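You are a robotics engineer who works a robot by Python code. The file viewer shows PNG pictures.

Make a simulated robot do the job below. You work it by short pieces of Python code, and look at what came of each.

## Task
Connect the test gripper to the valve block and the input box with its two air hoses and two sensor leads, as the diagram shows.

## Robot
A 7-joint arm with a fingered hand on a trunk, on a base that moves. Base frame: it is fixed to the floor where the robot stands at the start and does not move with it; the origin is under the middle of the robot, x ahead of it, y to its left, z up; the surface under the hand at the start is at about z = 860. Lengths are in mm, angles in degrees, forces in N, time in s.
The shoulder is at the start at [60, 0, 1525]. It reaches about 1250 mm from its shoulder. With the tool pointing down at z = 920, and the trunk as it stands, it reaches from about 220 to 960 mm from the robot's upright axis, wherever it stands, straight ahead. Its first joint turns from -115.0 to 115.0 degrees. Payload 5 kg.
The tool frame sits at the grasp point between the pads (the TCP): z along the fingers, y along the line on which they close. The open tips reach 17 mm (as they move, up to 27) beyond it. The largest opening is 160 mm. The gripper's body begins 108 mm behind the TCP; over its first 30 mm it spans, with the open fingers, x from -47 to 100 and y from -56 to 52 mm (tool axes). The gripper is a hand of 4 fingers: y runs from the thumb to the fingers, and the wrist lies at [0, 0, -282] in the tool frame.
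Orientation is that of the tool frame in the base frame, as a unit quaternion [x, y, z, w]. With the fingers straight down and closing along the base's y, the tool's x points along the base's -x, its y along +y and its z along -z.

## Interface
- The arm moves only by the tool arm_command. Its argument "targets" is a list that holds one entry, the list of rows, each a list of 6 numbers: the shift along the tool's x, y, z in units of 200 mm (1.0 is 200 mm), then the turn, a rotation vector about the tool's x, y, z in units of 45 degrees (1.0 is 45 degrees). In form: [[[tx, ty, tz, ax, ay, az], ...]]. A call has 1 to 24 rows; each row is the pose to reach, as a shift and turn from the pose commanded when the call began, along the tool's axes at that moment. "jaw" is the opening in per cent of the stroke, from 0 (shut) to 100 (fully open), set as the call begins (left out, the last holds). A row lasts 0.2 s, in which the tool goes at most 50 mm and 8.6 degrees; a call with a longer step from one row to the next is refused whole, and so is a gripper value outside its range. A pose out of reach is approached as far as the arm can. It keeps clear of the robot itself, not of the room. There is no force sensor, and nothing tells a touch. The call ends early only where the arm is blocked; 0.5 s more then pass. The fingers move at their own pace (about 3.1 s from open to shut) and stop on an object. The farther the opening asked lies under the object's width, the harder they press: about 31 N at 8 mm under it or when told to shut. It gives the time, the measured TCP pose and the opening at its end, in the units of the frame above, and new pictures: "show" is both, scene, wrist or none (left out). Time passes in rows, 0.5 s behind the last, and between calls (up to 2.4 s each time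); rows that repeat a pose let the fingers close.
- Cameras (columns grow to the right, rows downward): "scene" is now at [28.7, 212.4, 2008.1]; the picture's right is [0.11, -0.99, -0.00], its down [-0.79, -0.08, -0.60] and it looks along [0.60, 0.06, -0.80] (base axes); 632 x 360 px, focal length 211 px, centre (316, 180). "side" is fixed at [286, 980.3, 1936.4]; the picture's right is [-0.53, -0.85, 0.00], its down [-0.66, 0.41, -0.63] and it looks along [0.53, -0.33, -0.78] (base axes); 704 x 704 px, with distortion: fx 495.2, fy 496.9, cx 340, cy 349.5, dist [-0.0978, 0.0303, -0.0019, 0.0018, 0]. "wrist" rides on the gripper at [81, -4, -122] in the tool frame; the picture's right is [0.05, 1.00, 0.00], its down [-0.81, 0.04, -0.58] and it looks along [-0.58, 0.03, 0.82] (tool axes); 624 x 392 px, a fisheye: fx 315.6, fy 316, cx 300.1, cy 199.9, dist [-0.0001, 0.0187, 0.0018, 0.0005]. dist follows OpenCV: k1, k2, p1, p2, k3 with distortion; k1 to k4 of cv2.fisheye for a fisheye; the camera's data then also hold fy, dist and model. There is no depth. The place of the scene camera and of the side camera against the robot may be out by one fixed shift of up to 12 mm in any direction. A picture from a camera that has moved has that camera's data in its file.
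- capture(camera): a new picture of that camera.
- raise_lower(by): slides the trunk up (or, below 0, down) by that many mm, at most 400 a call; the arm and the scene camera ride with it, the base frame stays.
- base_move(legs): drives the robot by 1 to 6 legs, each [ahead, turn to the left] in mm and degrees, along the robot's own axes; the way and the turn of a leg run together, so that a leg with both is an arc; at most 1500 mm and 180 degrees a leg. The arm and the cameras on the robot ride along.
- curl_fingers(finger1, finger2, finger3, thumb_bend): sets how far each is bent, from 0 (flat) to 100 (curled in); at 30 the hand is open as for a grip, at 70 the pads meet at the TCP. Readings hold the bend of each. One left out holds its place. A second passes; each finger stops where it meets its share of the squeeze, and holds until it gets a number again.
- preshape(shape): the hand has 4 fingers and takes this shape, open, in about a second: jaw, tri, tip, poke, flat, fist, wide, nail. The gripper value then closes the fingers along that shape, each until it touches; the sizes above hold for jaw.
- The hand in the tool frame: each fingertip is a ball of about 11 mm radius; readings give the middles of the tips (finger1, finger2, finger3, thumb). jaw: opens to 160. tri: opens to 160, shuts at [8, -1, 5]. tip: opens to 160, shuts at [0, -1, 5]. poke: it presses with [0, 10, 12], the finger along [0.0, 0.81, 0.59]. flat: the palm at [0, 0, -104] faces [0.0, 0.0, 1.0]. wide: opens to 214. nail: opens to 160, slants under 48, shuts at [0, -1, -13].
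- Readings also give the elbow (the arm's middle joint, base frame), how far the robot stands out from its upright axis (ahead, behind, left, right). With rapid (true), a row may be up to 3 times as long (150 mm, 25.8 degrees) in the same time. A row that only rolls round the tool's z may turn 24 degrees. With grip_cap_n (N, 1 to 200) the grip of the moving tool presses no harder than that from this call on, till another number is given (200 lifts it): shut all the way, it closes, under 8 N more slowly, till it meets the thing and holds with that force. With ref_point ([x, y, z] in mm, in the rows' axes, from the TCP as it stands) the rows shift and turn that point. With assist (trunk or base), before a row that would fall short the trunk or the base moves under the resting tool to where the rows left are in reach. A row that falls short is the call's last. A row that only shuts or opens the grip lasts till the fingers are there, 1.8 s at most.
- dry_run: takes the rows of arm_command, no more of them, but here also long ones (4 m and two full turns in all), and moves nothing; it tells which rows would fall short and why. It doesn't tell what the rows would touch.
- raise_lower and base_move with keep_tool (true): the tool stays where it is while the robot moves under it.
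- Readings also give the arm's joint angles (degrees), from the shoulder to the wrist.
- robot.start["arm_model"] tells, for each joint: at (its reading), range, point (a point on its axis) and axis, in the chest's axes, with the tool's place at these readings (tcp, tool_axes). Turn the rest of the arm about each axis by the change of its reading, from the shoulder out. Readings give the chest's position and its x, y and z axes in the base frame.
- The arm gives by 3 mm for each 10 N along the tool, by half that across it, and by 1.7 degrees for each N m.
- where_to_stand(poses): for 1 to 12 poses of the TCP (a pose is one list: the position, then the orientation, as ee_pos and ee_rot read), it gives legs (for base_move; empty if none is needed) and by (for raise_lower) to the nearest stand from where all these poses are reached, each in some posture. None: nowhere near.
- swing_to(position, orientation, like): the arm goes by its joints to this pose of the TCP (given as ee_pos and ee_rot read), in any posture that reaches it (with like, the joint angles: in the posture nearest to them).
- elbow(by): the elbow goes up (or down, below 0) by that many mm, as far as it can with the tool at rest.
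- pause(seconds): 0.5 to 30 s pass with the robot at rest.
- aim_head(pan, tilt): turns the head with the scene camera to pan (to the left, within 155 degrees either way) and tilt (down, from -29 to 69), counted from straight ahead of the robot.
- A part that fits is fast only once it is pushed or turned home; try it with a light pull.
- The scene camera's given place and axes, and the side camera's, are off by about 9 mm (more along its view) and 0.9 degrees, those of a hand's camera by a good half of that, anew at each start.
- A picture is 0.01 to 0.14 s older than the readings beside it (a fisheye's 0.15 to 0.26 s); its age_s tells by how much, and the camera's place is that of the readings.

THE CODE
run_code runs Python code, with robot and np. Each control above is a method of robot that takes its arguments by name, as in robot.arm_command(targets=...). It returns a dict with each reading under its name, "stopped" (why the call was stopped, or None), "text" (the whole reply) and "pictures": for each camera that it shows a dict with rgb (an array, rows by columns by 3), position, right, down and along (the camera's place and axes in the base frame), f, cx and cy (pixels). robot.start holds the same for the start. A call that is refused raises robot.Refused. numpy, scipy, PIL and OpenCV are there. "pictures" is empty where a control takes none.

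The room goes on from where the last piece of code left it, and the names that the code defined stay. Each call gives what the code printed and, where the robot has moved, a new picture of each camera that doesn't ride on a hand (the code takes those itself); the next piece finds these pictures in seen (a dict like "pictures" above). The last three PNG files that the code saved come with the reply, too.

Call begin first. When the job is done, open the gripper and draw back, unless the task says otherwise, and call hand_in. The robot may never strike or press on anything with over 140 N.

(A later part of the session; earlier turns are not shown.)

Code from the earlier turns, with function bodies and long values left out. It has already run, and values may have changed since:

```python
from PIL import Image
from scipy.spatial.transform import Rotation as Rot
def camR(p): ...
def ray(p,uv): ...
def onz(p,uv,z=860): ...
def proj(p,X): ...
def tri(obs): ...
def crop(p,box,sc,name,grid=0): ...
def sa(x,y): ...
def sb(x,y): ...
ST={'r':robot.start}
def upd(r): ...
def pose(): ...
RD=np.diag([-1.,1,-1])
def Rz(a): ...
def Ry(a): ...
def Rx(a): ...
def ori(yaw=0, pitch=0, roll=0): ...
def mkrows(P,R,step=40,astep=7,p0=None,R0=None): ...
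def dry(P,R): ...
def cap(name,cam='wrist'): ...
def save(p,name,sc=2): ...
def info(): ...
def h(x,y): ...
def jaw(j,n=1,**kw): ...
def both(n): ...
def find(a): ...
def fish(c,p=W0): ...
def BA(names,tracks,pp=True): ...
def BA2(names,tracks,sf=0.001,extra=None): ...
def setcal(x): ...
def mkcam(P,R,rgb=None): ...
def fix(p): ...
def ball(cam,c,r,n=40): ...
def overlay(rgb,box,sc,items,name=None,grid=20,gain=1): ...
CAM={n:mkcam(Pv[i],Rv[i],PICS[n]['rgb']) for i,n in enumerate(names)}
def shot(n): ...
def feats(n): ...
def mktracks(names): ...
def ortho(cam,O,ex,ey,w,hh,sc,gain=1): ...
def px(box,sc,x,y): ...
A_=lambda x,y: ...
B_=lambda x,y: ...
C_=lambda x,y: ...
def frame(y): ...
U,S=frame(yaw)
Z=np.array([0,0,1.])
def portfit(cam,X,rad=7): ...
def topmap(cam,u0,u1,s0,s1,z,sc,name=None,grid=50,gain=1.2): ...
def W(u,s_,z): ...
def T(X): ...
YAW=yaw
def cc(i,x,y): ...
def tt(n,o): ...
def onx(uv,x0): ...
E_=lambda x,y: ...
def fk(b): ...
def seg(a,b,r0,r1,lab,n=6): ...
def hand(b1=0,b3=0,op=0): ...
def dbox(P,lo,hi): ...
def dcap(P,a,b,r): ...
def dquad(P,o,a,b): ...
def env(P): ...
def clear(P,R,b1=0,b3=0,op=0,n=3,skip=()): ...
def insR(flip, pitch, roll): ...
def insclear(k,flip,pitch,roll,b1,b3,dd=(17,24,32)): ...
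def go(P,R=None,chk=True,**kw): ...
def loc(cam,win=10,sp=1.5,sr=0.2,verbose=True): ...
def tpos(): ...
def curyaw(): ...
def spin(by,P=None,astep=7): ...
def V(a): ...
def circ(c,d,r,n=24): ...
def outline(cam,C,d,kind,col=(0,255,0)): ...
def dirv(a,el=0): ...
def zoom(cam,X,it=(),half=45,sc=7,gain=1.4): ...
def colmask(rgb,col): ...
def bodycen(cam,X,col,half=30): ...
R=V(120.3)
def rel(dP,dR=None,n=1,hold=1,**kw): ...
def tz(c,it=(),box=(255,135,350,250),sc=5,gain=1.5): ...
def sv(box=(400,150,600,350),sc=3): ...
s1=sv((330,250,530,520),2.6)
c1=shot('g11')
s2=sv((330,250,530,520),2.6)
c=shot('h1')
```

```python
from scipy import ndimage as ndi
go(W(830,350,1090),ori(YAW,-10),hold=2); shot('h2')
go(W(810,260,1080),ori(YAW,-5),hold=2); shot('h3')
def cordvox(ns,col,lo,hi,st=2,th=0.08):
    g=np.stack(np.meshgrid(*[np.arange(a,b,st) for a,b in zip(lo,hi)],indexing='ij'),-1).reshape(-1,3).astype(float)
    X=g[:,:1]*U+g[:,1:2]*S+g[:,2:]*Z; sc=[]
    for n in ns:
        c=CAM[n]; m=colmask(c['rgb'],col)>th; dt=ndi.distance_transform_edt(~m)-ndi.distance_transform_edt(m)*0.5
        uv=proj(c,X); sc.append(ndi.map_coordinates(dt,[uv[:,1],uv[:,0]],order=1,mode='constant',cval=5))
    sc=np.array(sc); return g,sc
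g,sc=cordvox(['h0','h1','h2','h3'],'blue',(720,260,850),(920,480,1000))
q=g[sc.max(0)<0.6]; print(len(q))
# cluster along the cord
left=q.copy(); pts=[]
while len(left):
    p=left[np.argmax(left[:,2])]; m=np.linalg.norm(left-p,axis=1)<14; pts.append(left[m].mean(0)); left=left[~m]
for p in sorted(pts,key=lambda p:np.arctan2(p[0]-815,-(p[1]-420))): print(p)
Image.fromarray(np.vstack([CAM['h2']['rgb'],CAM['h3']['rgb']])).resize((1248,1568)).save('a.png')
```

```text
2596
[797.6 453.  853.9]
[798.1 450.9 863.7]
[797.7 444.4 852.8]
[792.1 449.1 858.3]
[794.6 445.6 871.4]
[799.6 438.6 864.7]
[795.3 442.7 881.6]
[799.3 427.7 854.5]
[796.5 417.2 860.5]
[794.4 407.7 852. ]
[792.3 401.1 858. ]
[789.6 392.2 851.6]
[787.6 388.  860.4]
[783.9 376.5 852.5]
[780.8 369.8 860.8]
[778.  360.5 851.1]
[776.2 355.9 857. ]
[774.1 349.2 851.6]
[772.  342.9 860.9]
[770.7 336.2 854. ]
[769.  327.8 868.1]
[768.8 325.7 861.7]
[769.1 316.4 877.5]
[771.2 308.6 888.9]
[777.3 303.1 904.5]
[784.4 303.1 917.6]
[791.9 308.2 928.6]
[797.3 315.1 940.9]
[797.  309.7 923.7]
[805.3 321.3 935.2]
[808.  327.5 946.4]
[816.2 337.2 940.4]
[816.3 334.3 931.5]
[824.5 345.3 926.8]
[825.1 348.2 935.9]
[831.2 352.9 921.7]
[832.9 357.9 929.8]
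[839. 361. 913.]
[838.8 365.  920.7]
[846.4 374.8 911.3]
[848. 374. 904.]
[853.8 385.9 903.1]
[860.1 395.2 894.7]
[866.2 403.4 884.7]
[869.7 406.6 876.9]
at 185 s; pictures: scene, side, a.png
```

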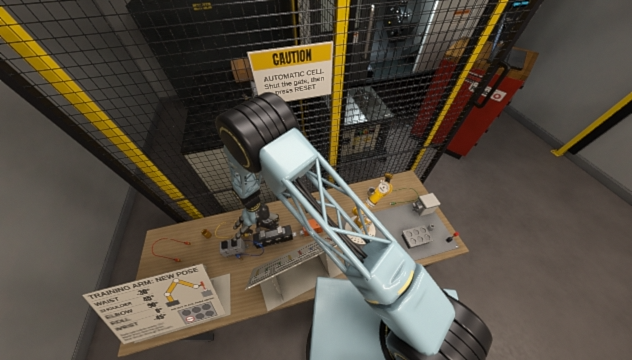

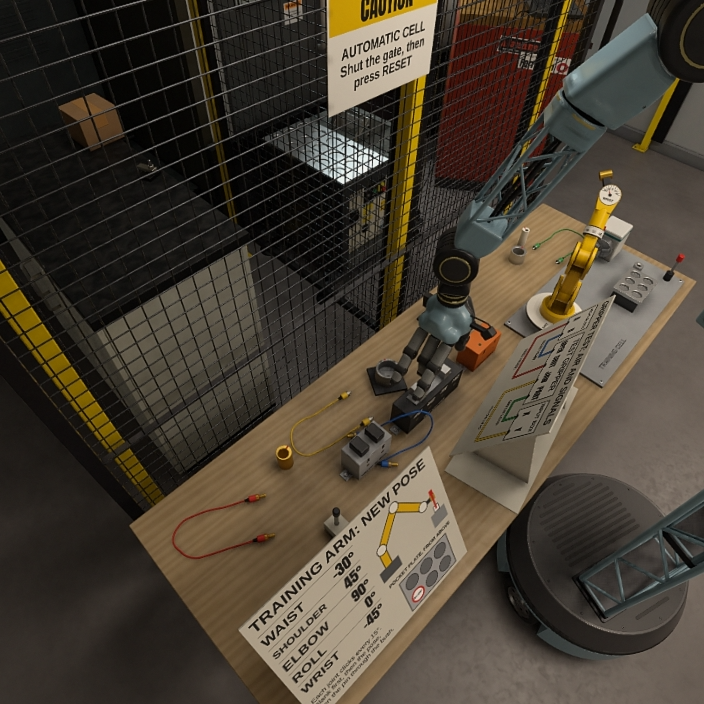

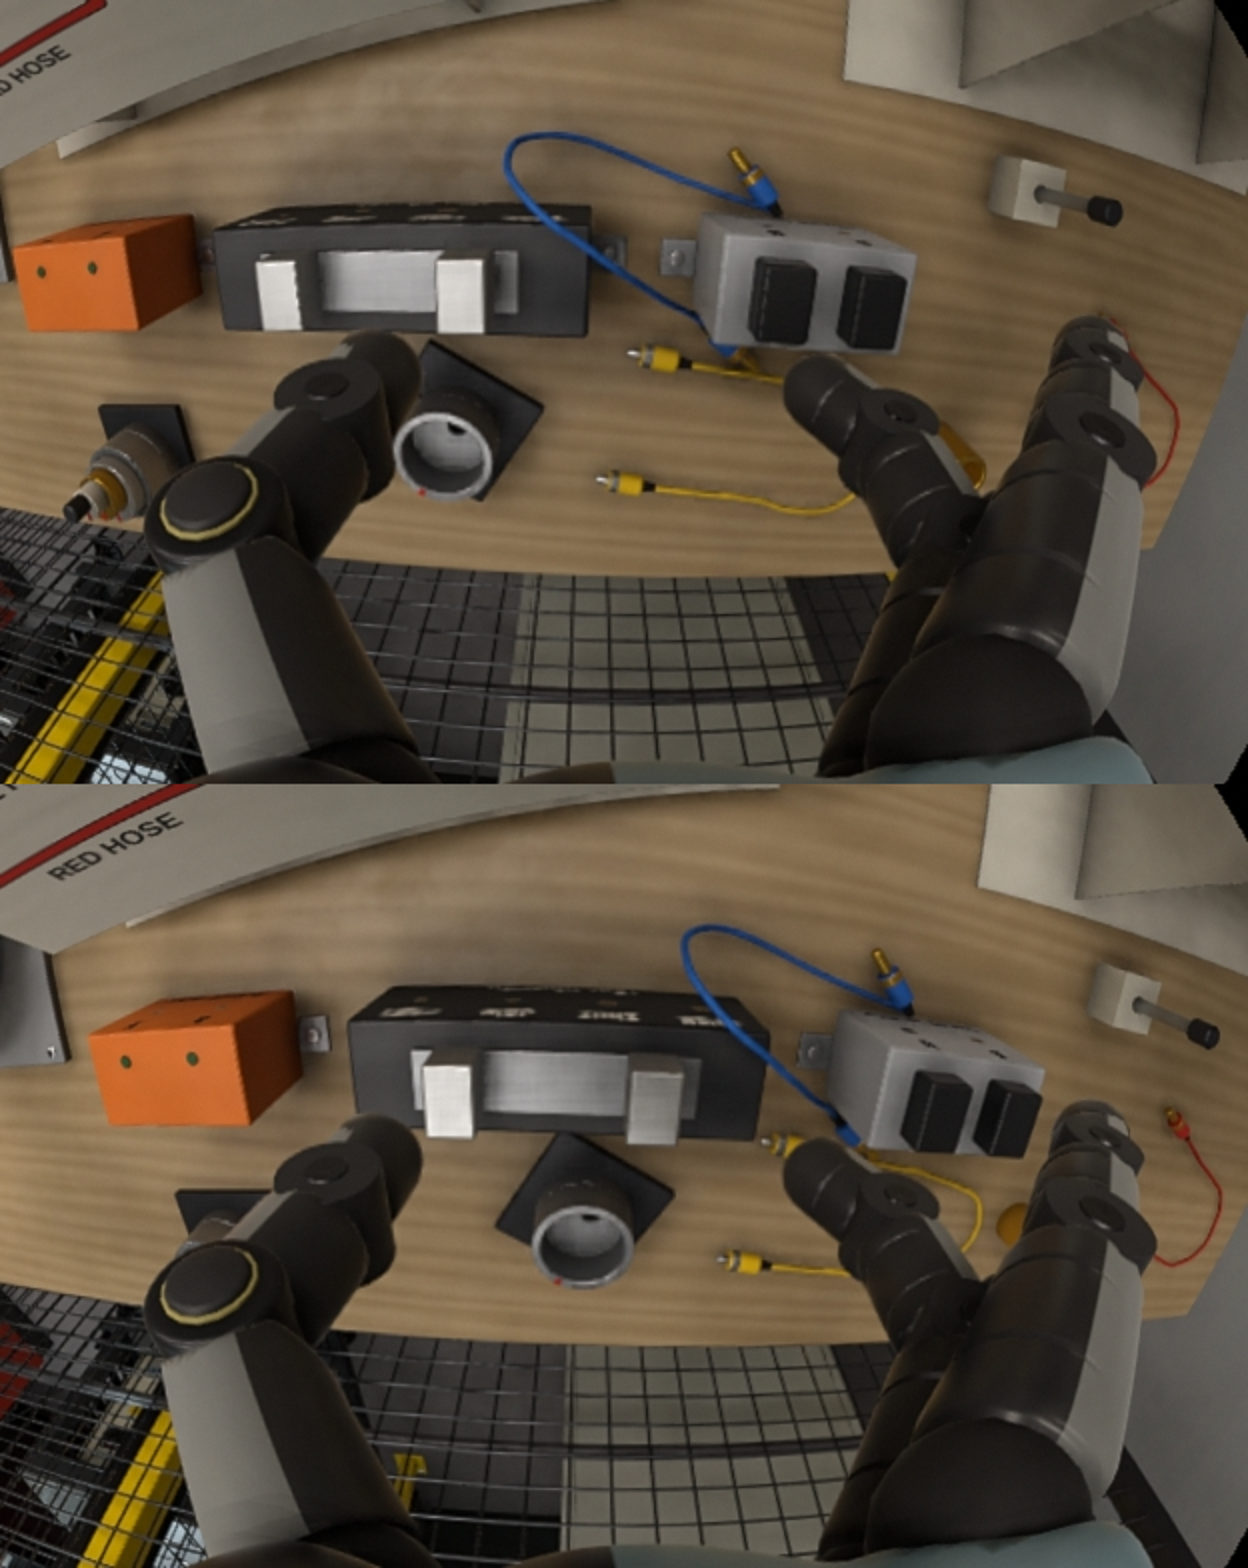

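```python
def pathclear(P1,R1,b1=0,b3=0,op=0,P0=None,R0=None,skip=()):
    if P0 is None: P0,R0=pose()
    rv=Rot.from_matrix(R1@R0.T).as_rotvec(); n=int(max(3,np.linalg.norm(P1-P0)/8,np.degrees(np.linalg.norm(rv))/3))
    return min((clear(P0+(P1-P0)*t,Rot.from_rotvec(rv*t).as_matrix()@R0,b1,b3,op,1,skip)[0]+(round(t,2),) for t in np.linspace(0,1,n+1)))
def sgo(P,R,minc=2,b1=0,b3=0,op=16,skip=(),**kw):
    c=pathclear(P,R,b1,b3,op,skip=skip)
    if c[0]<minc: raise RuntimeError('clearance %s'%(c,))
    return go(P,R,**kw)
Pc=W(784.4,303.5,917.6); R=Rz(YAW+5)@Rx(15)@RD; GC=np.array([0,-1,5.])
print(clear(Pc-R@GC,R,op=16,n=4))
jaw(20,1)
sgo(Pc-R@GC+110*Z,R); sgo(Pc-R@GC+45*Z,R,hold=1); c=shot('h4'); 
sgo(Pc-R@GC,R,step=15,hold=1); c1=shot('h5')
Image.fromarray(np.hstack([zoom(k,Pc,[(proj(k,Pc),(0,255,0))],half=100,sc=3.5) for k in (c,c1)])).save('a.png')
```

```text
[(9.4, 'grip', 'th'), (14.6, 'sol', 'f3'), (22.1, 'rail', 'th'), (25.2, 'jaws', 'th')]
at 190 s; pictures: scene, side, a.png
```

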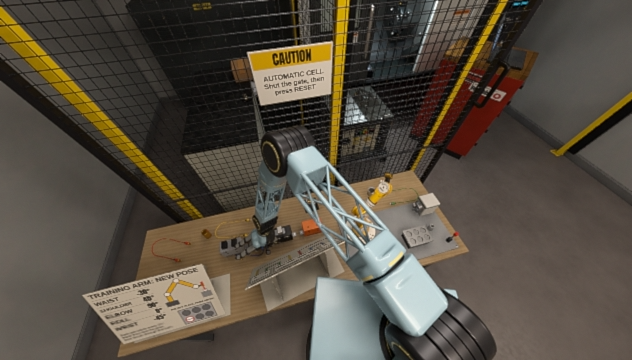

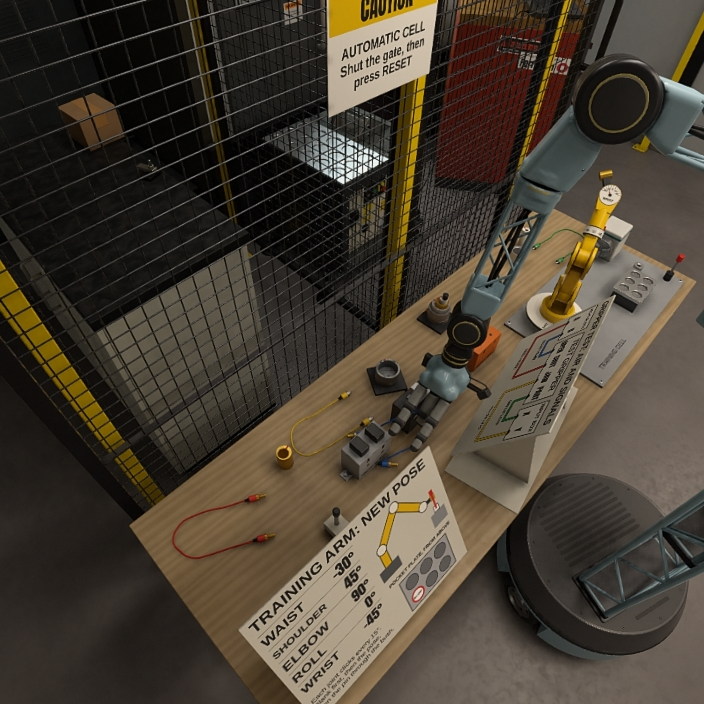

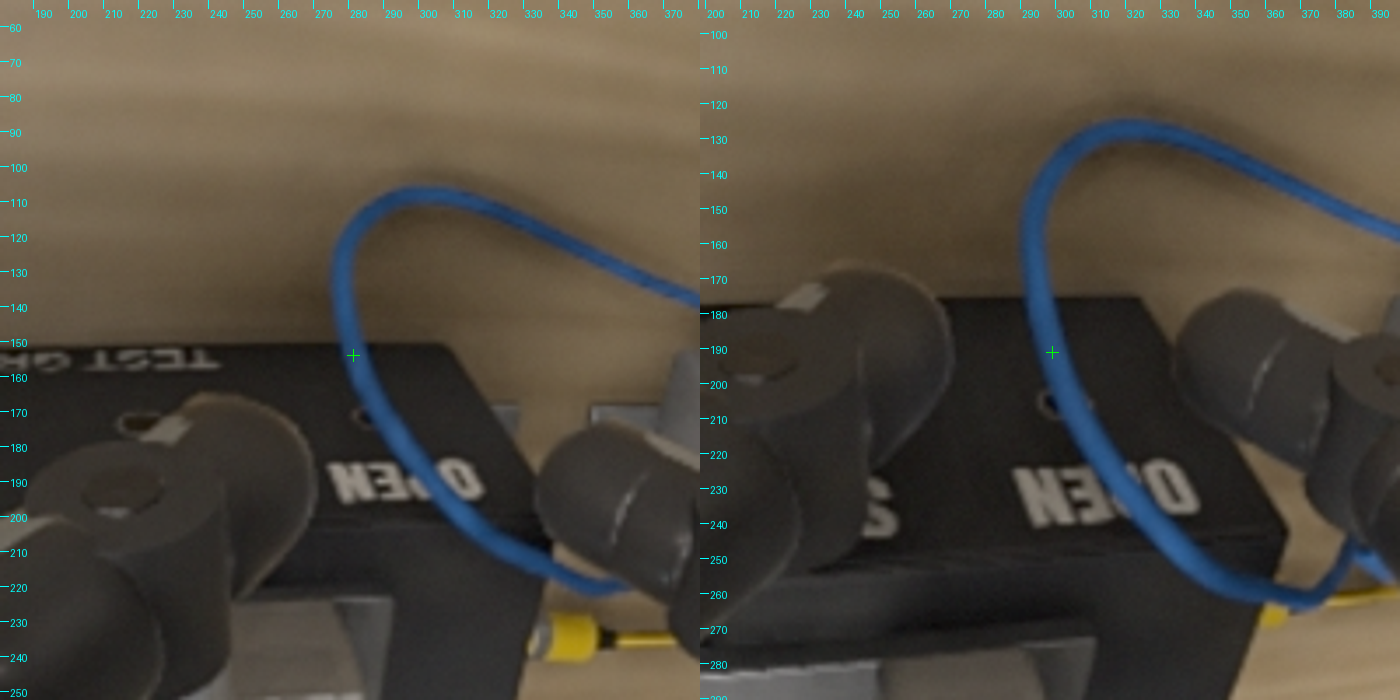

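```python
rel(1.5*U-1.5*Z)
r=jaw(0,1,grip_cap_n=20); r=jaw(0,2); print(r['width'],r['fingertips']); c0=shot('h6')
go(W(790,330,985),R,step=15); c1=shot('h7'); print(ST['r']['width']); s1=sv((330,300,500,500),3)
Image.fromarray(np.vstack([c0['rgb'],c1['rgb']])).resize((1248,1568)).save('a.png'); Image.fromarray(s1).save('b.png')
```

```text
0.2 [[30.4, 103.9, 1.0], [-0.6, 5.2, 5.9], [-30.0, 100.1, 2.7], [0.0, -10.9, 4.1]]
0.2
at 195 s; pictures: scene, side, a.png, b.png
```

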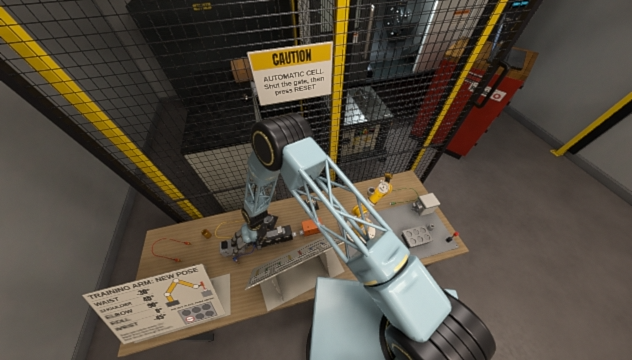

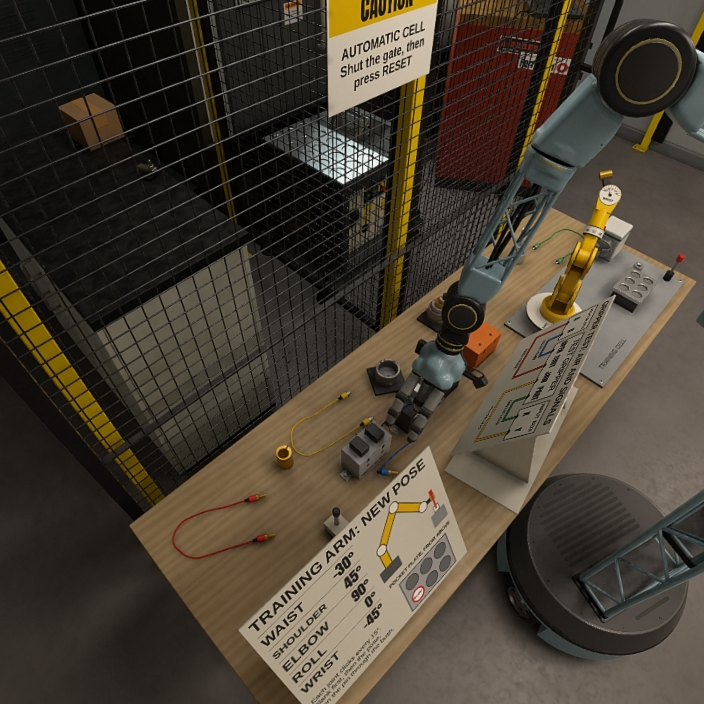

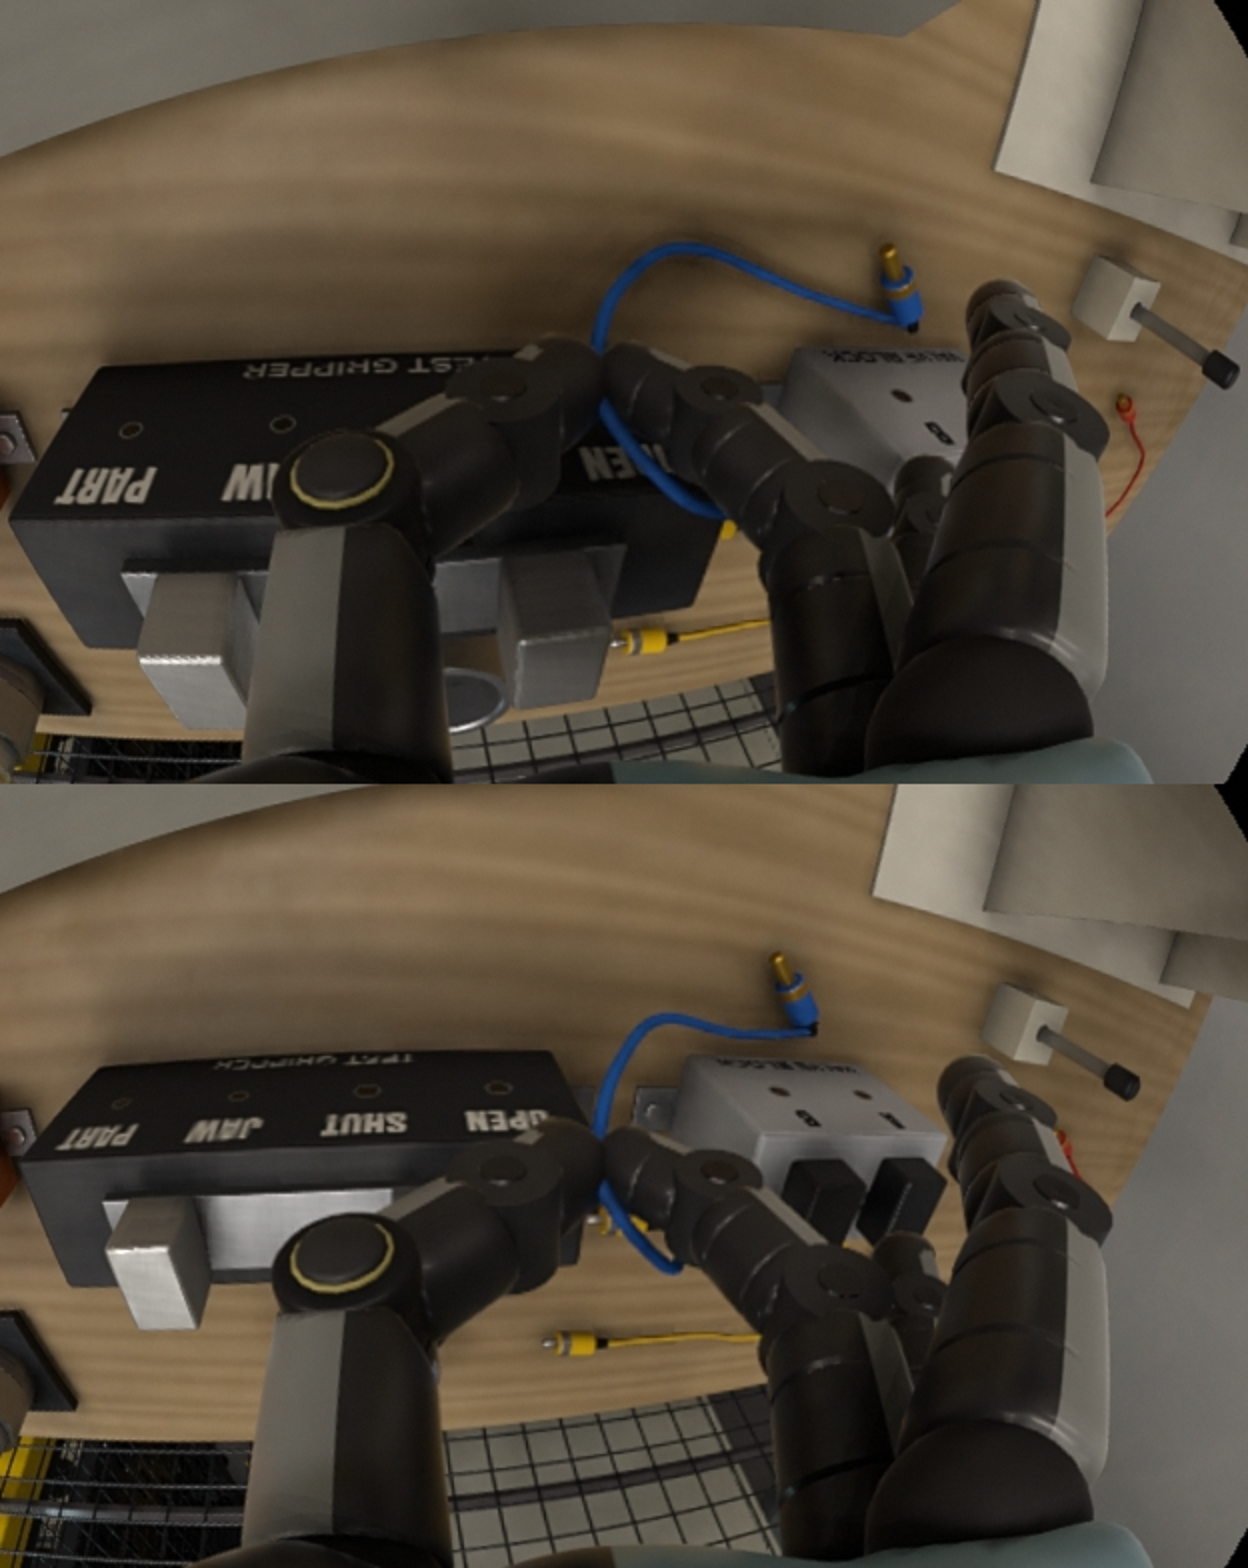

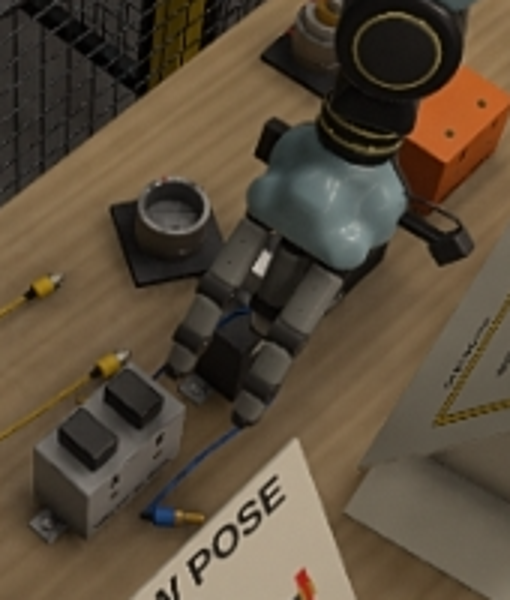

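```python
go(W(805,375,1070),Rz(YAW+5)@Rx(5)@RD,step=15); s1=sv((330,280,500,500),3)
go(W(800,395,1190),V(5),step=20,hold=2); c1=shot('h8'); print(ST['r']['width']); s2=sv((330,280,500,500),3)
save(c1,'a.png'); Image.fromarray(np.hstack([s1,s2])).save('b.png')
```

```text
0.2
at 202 s; pictures: scene, side, a.png, b.png
```

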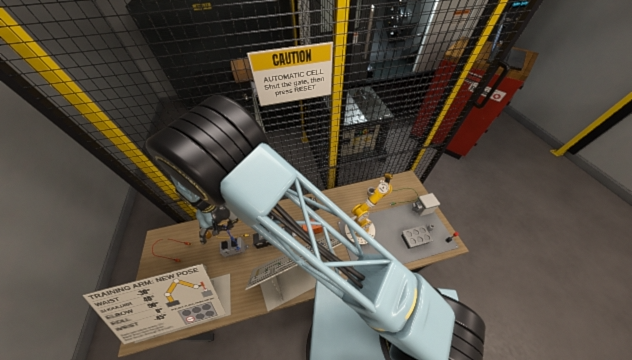

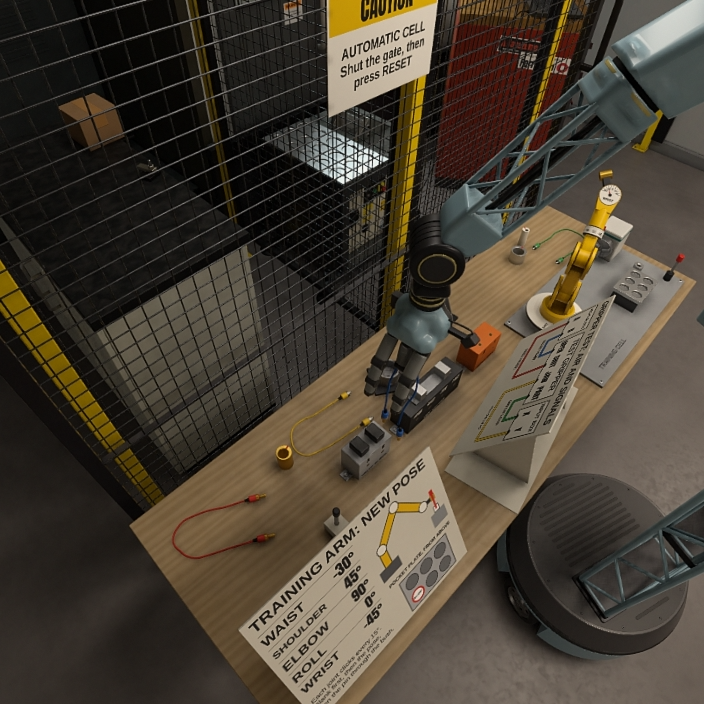

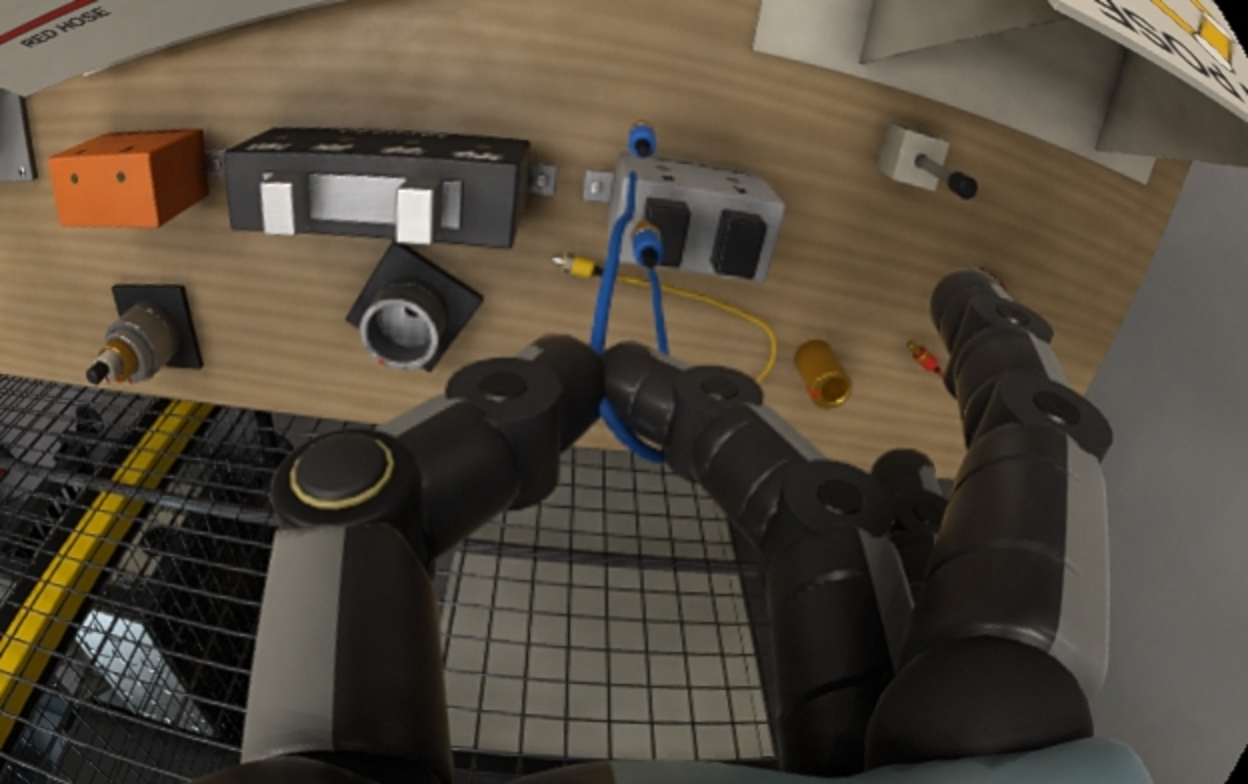

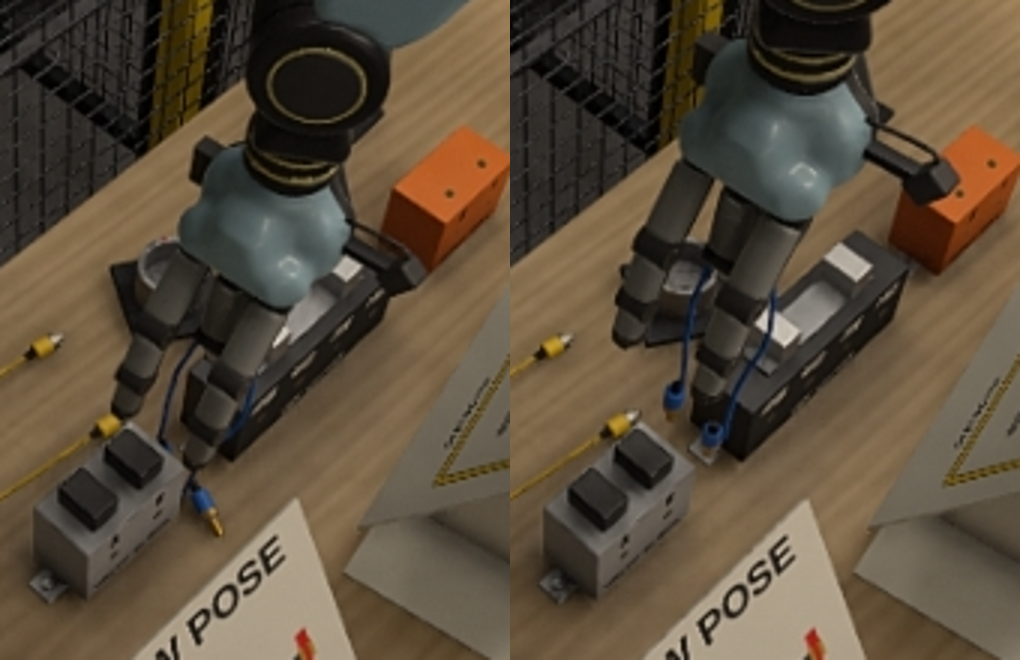

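```python
print(T(tri([(seen['side'],(400.5,431)),(c1,(321,69))])[0]),T(tri([(seen['side'],(387,416)),(c1,(324,121))])[0]))
sgo(W(770,420,1160),V(90),step=20,astep=5); upd(robot.pause(seconds=2)); c1=shot('h9'); info()
save(c1,'a.png'); q=cap('s','side'); overlay(q['rgb'],(330,330,480,500),6,[],'b.png',10)
```

```text
[782.2 418.8 971. ] [ 825.7  427.1 1001.3]
pos [660.7, 578.1, 1158.0] rot [0.781, -0.625, 0.0, 0.002] w 0.2 J [-54.9, 54.4, 16.3, 92.7, -22.9, 36.4, -116.6] elbow [569.6, 288.8, 1788.4] base [231.6, -33.3, -7.5] chest [229.3, -29.5, 1533.0]
at 213 s; pictures: scene, side, a.png, b.png
```

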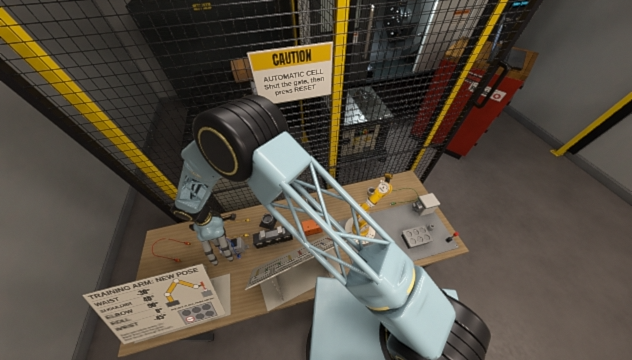

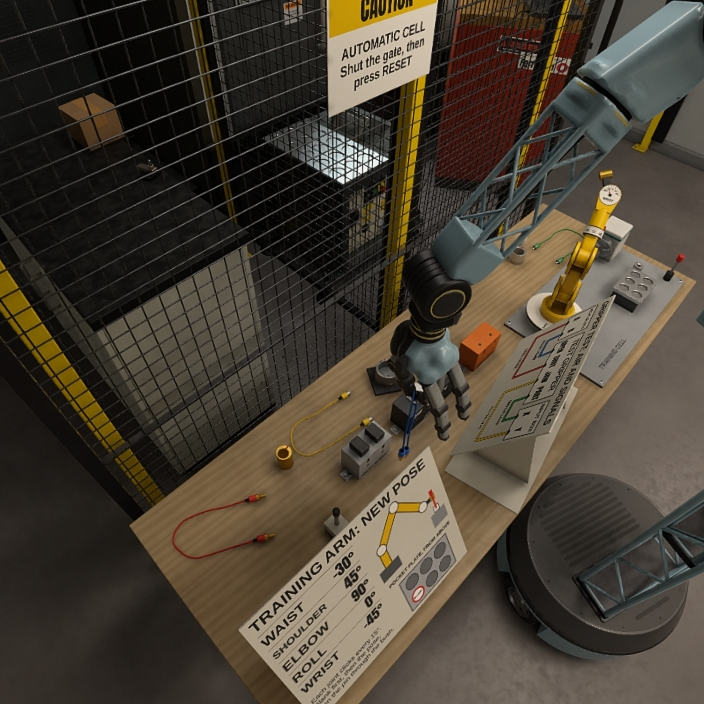

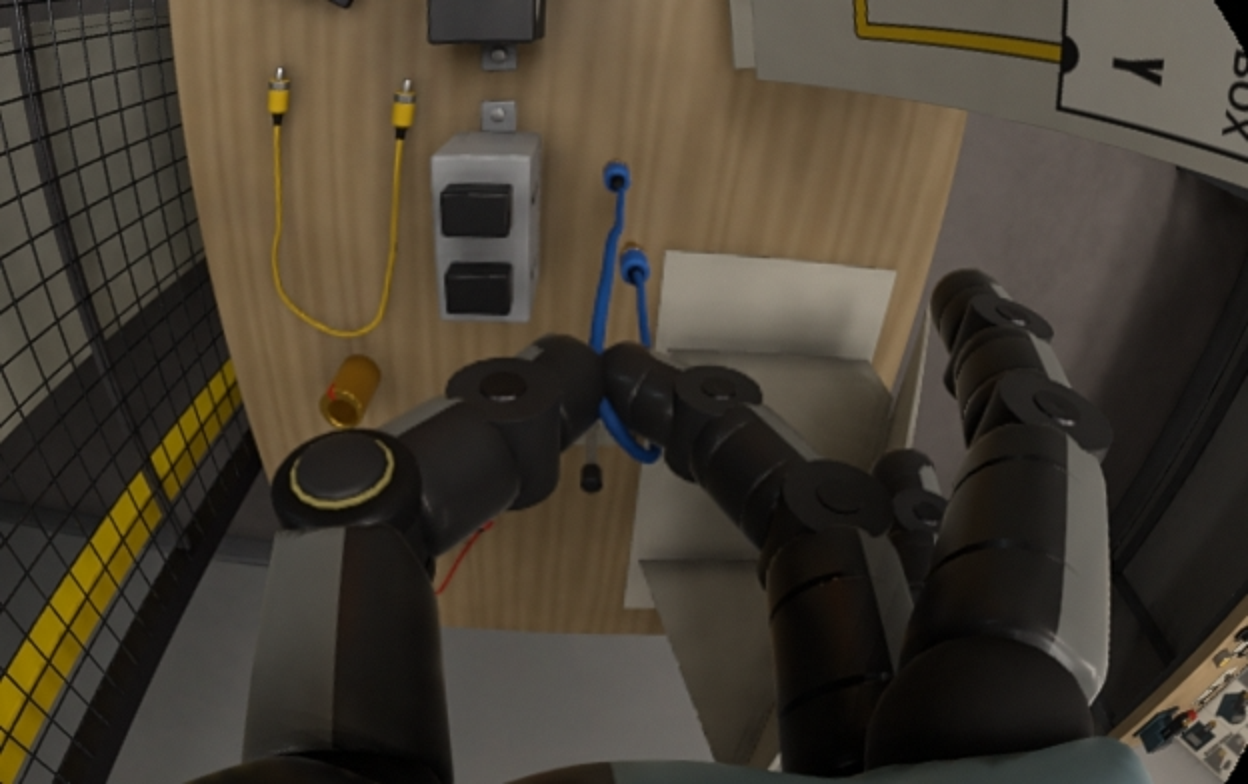

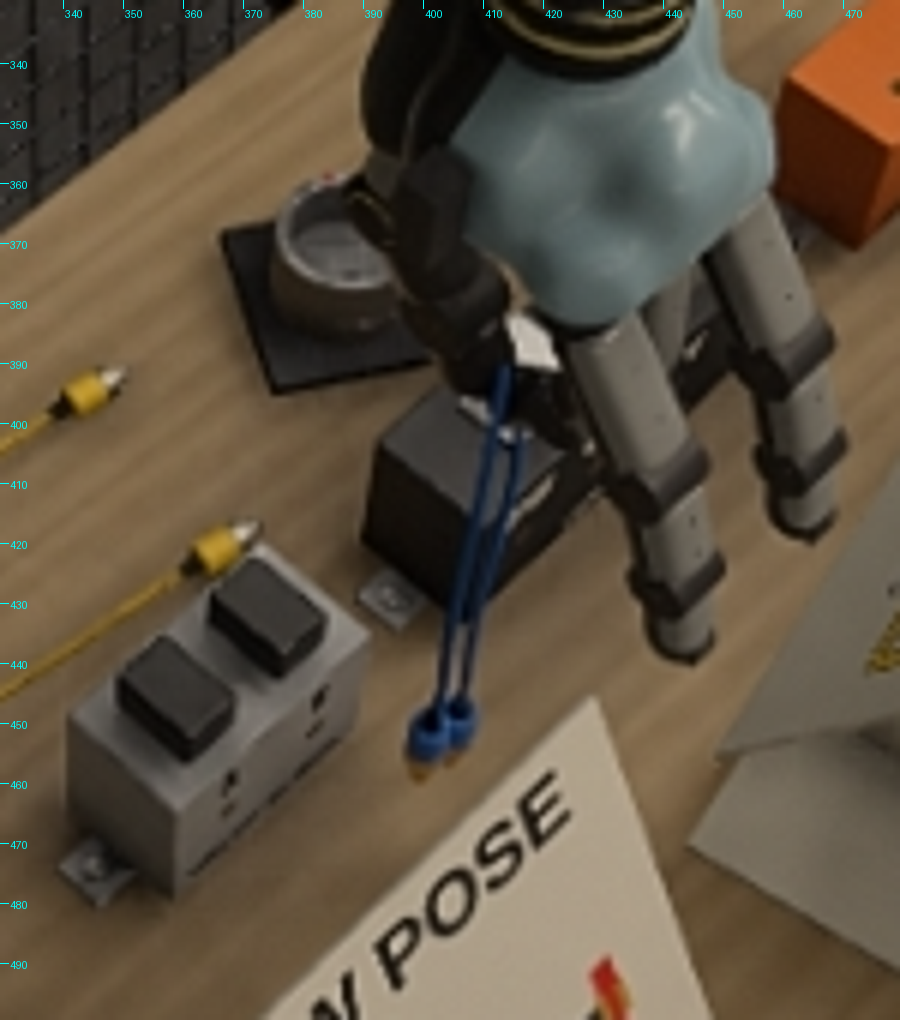

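```python
R=V(90)
sgo(W(800,408,1140),R,step=10); sgo(W(798,408,1095),R,step=10); sgo(W(780,410,1062),R,step=8); sgo(W(720,417,1015),R,step=10); c0=shot('h10')
sgo(W(665,422,950),R,step=10); c1=shot('h11')
Image.fromarray(np.vstack([c0['rgb'],c1['rgb']])).resize((1248,1568)).save('a.png')
```

```text
at 224 s; pictures: scene, side, a.png
```

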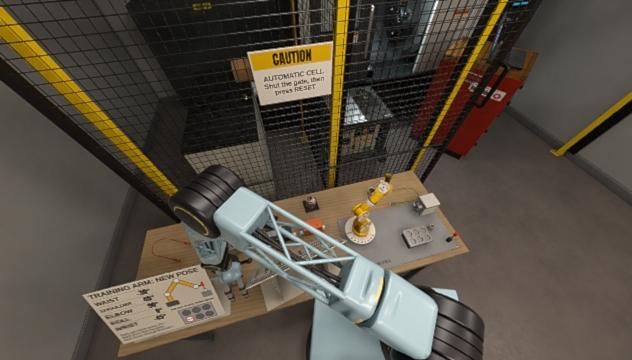

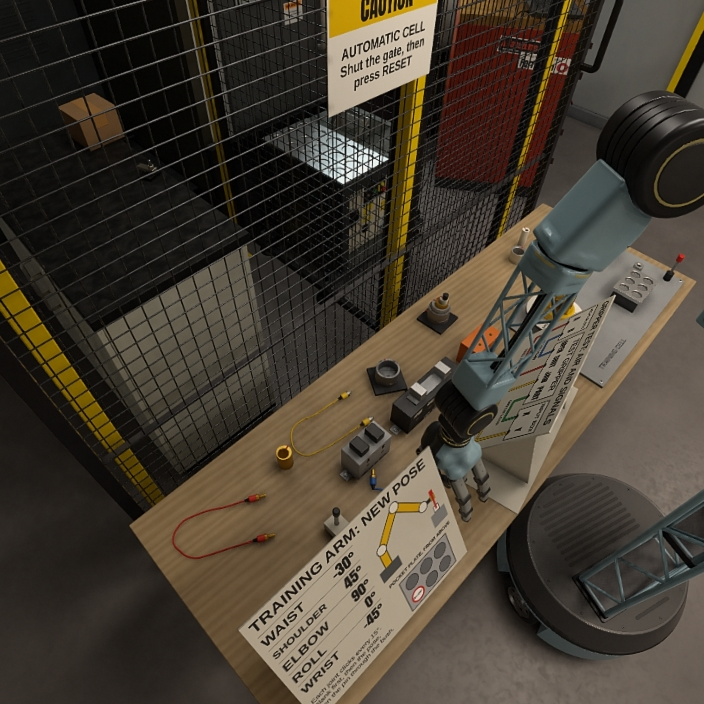

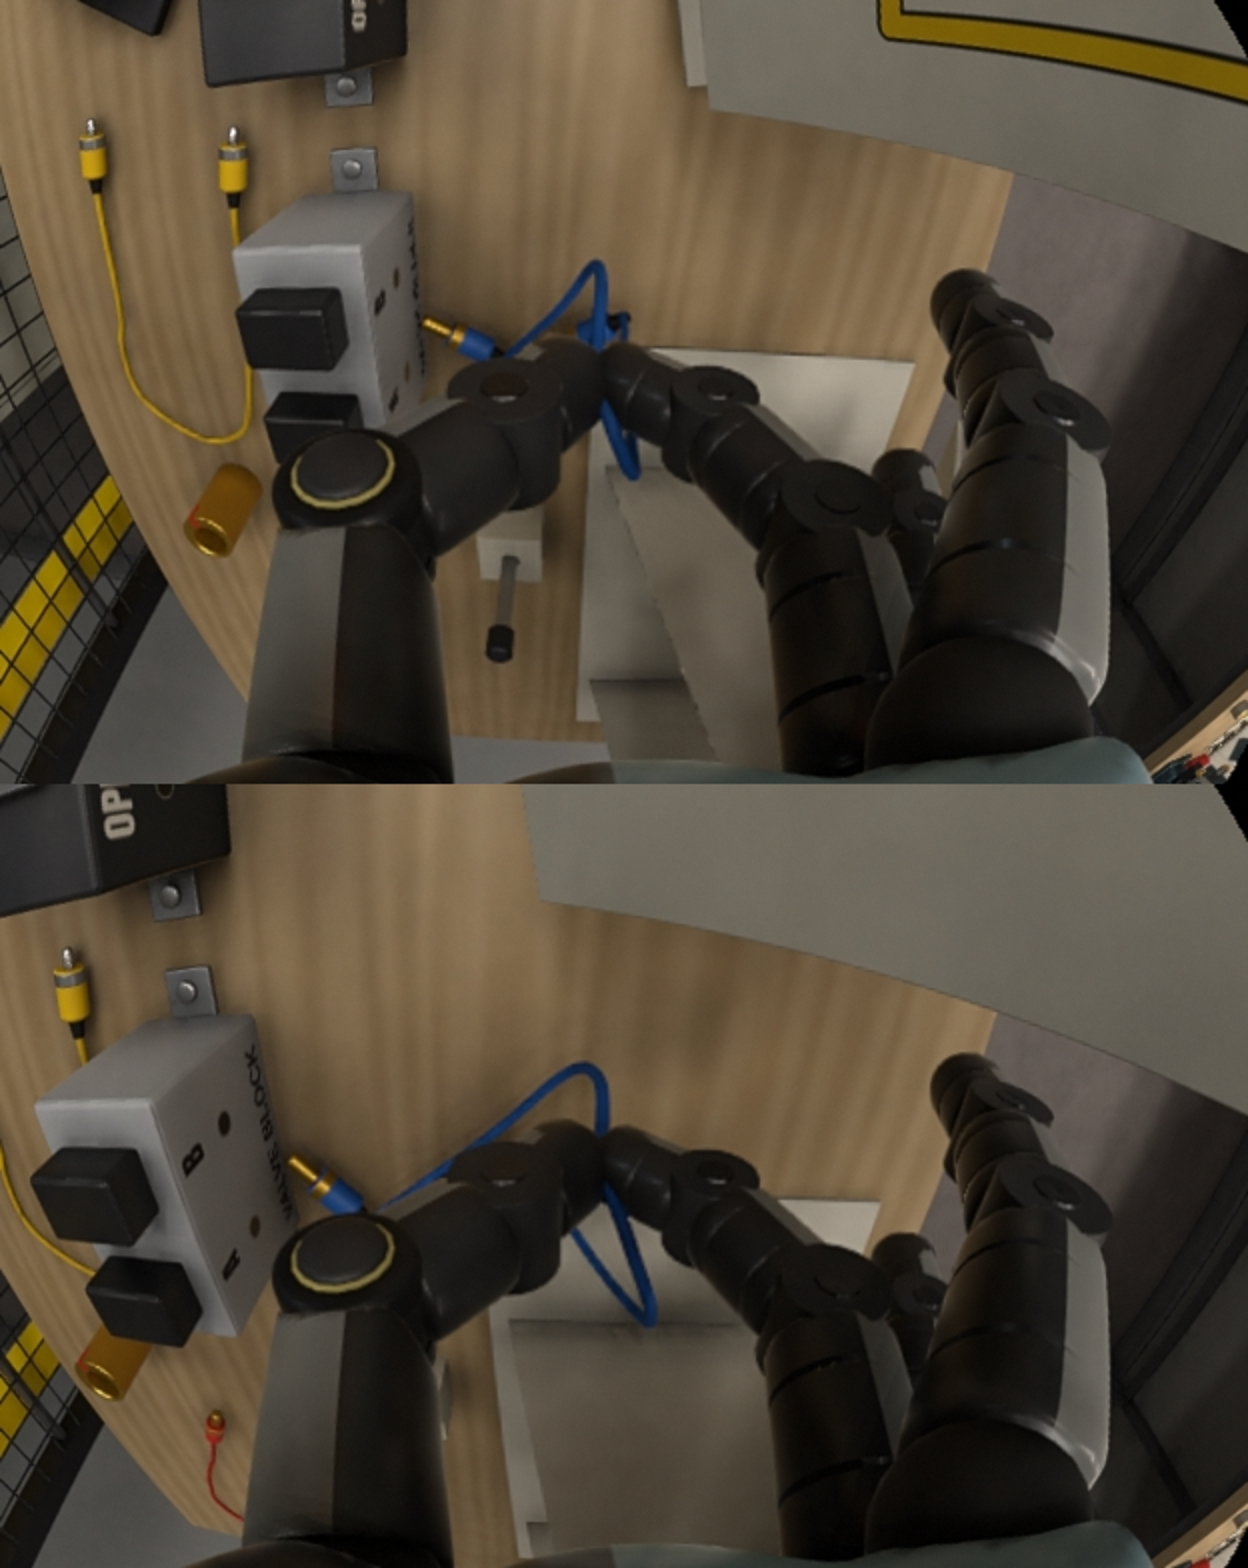

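```python
sgo(W(675,420,915),R,step=10)
r=jaw(25,1); r=jaw(25,2)
sgo(W(720,420,1060),R,step=20); sgo(W(740,420,1100),V(0),hold=1); 
sgo(W(745,420,1050),ori(YAW,-15),hold=2); c=shot('i0'); save(c,'a.png'); topmap(c,560,860,330,630,857,4,'b.png',20)
```

```text
Traceback (most recent call last):
  File "code37", line 4, in <module>
    sgo(W(720,420,1060),R,step=20); sgo(W(740,420,1100),V(0),hold=1);
                                    ~~~^^^^^^^^^^^^^^^^^^^^^^^^^^^^^
  File "code32", line 8, in sgo
    if c[0]<minc: raise RuntimeError('clearance %s'%(c,))
                  ^^^^^^^^^^^^^^^^^^^^^^^^^^^^^^^^^^^^^^^
RuntimeError: clearance (-13.3, 'sign2', 'f1', np.float64(0.76))
at 230 s; pictures: scene, side
```

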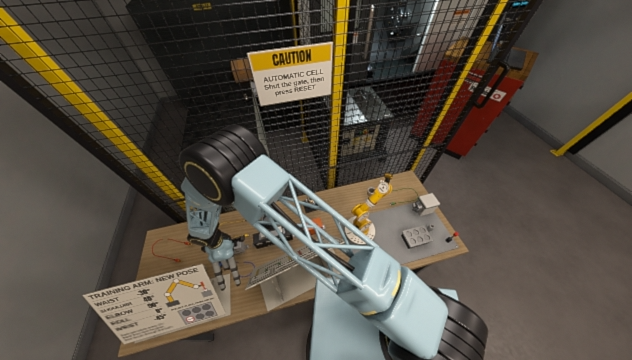

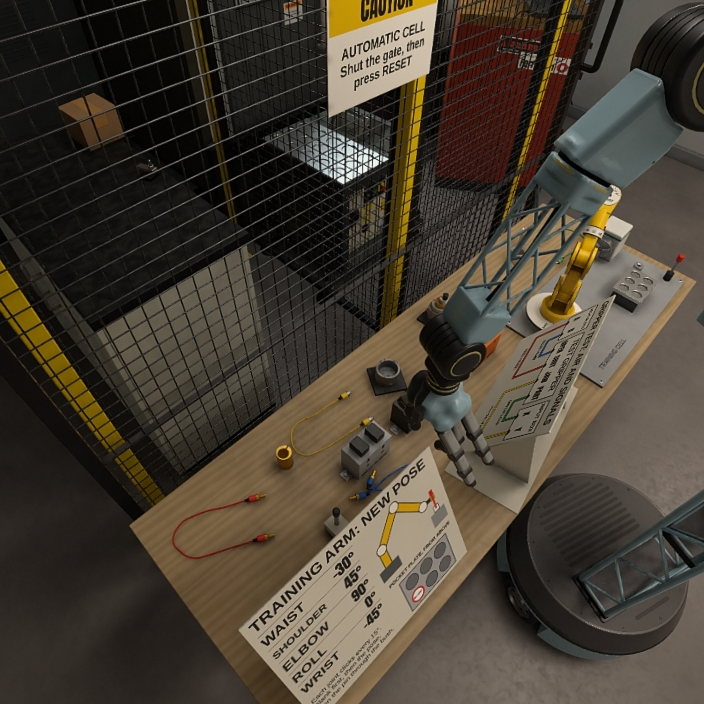

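```python
c=shot('i0'); topmap(c,560,860,330,630,857,4,'b.png',20)
sgo(W(810,410,1080),V(90)); sgo(W(810,420,1080),V(0)); 
sgo(W(775,450,1040),ori(YAW,-12),hold=2); c=shot('i1'); save(c,'a.png'); topmap(c,560,860,330,630,857,4,'c.png',20)
```

```text
at 235 s; pictures: scene, side, b.png, a.png, c.png
```

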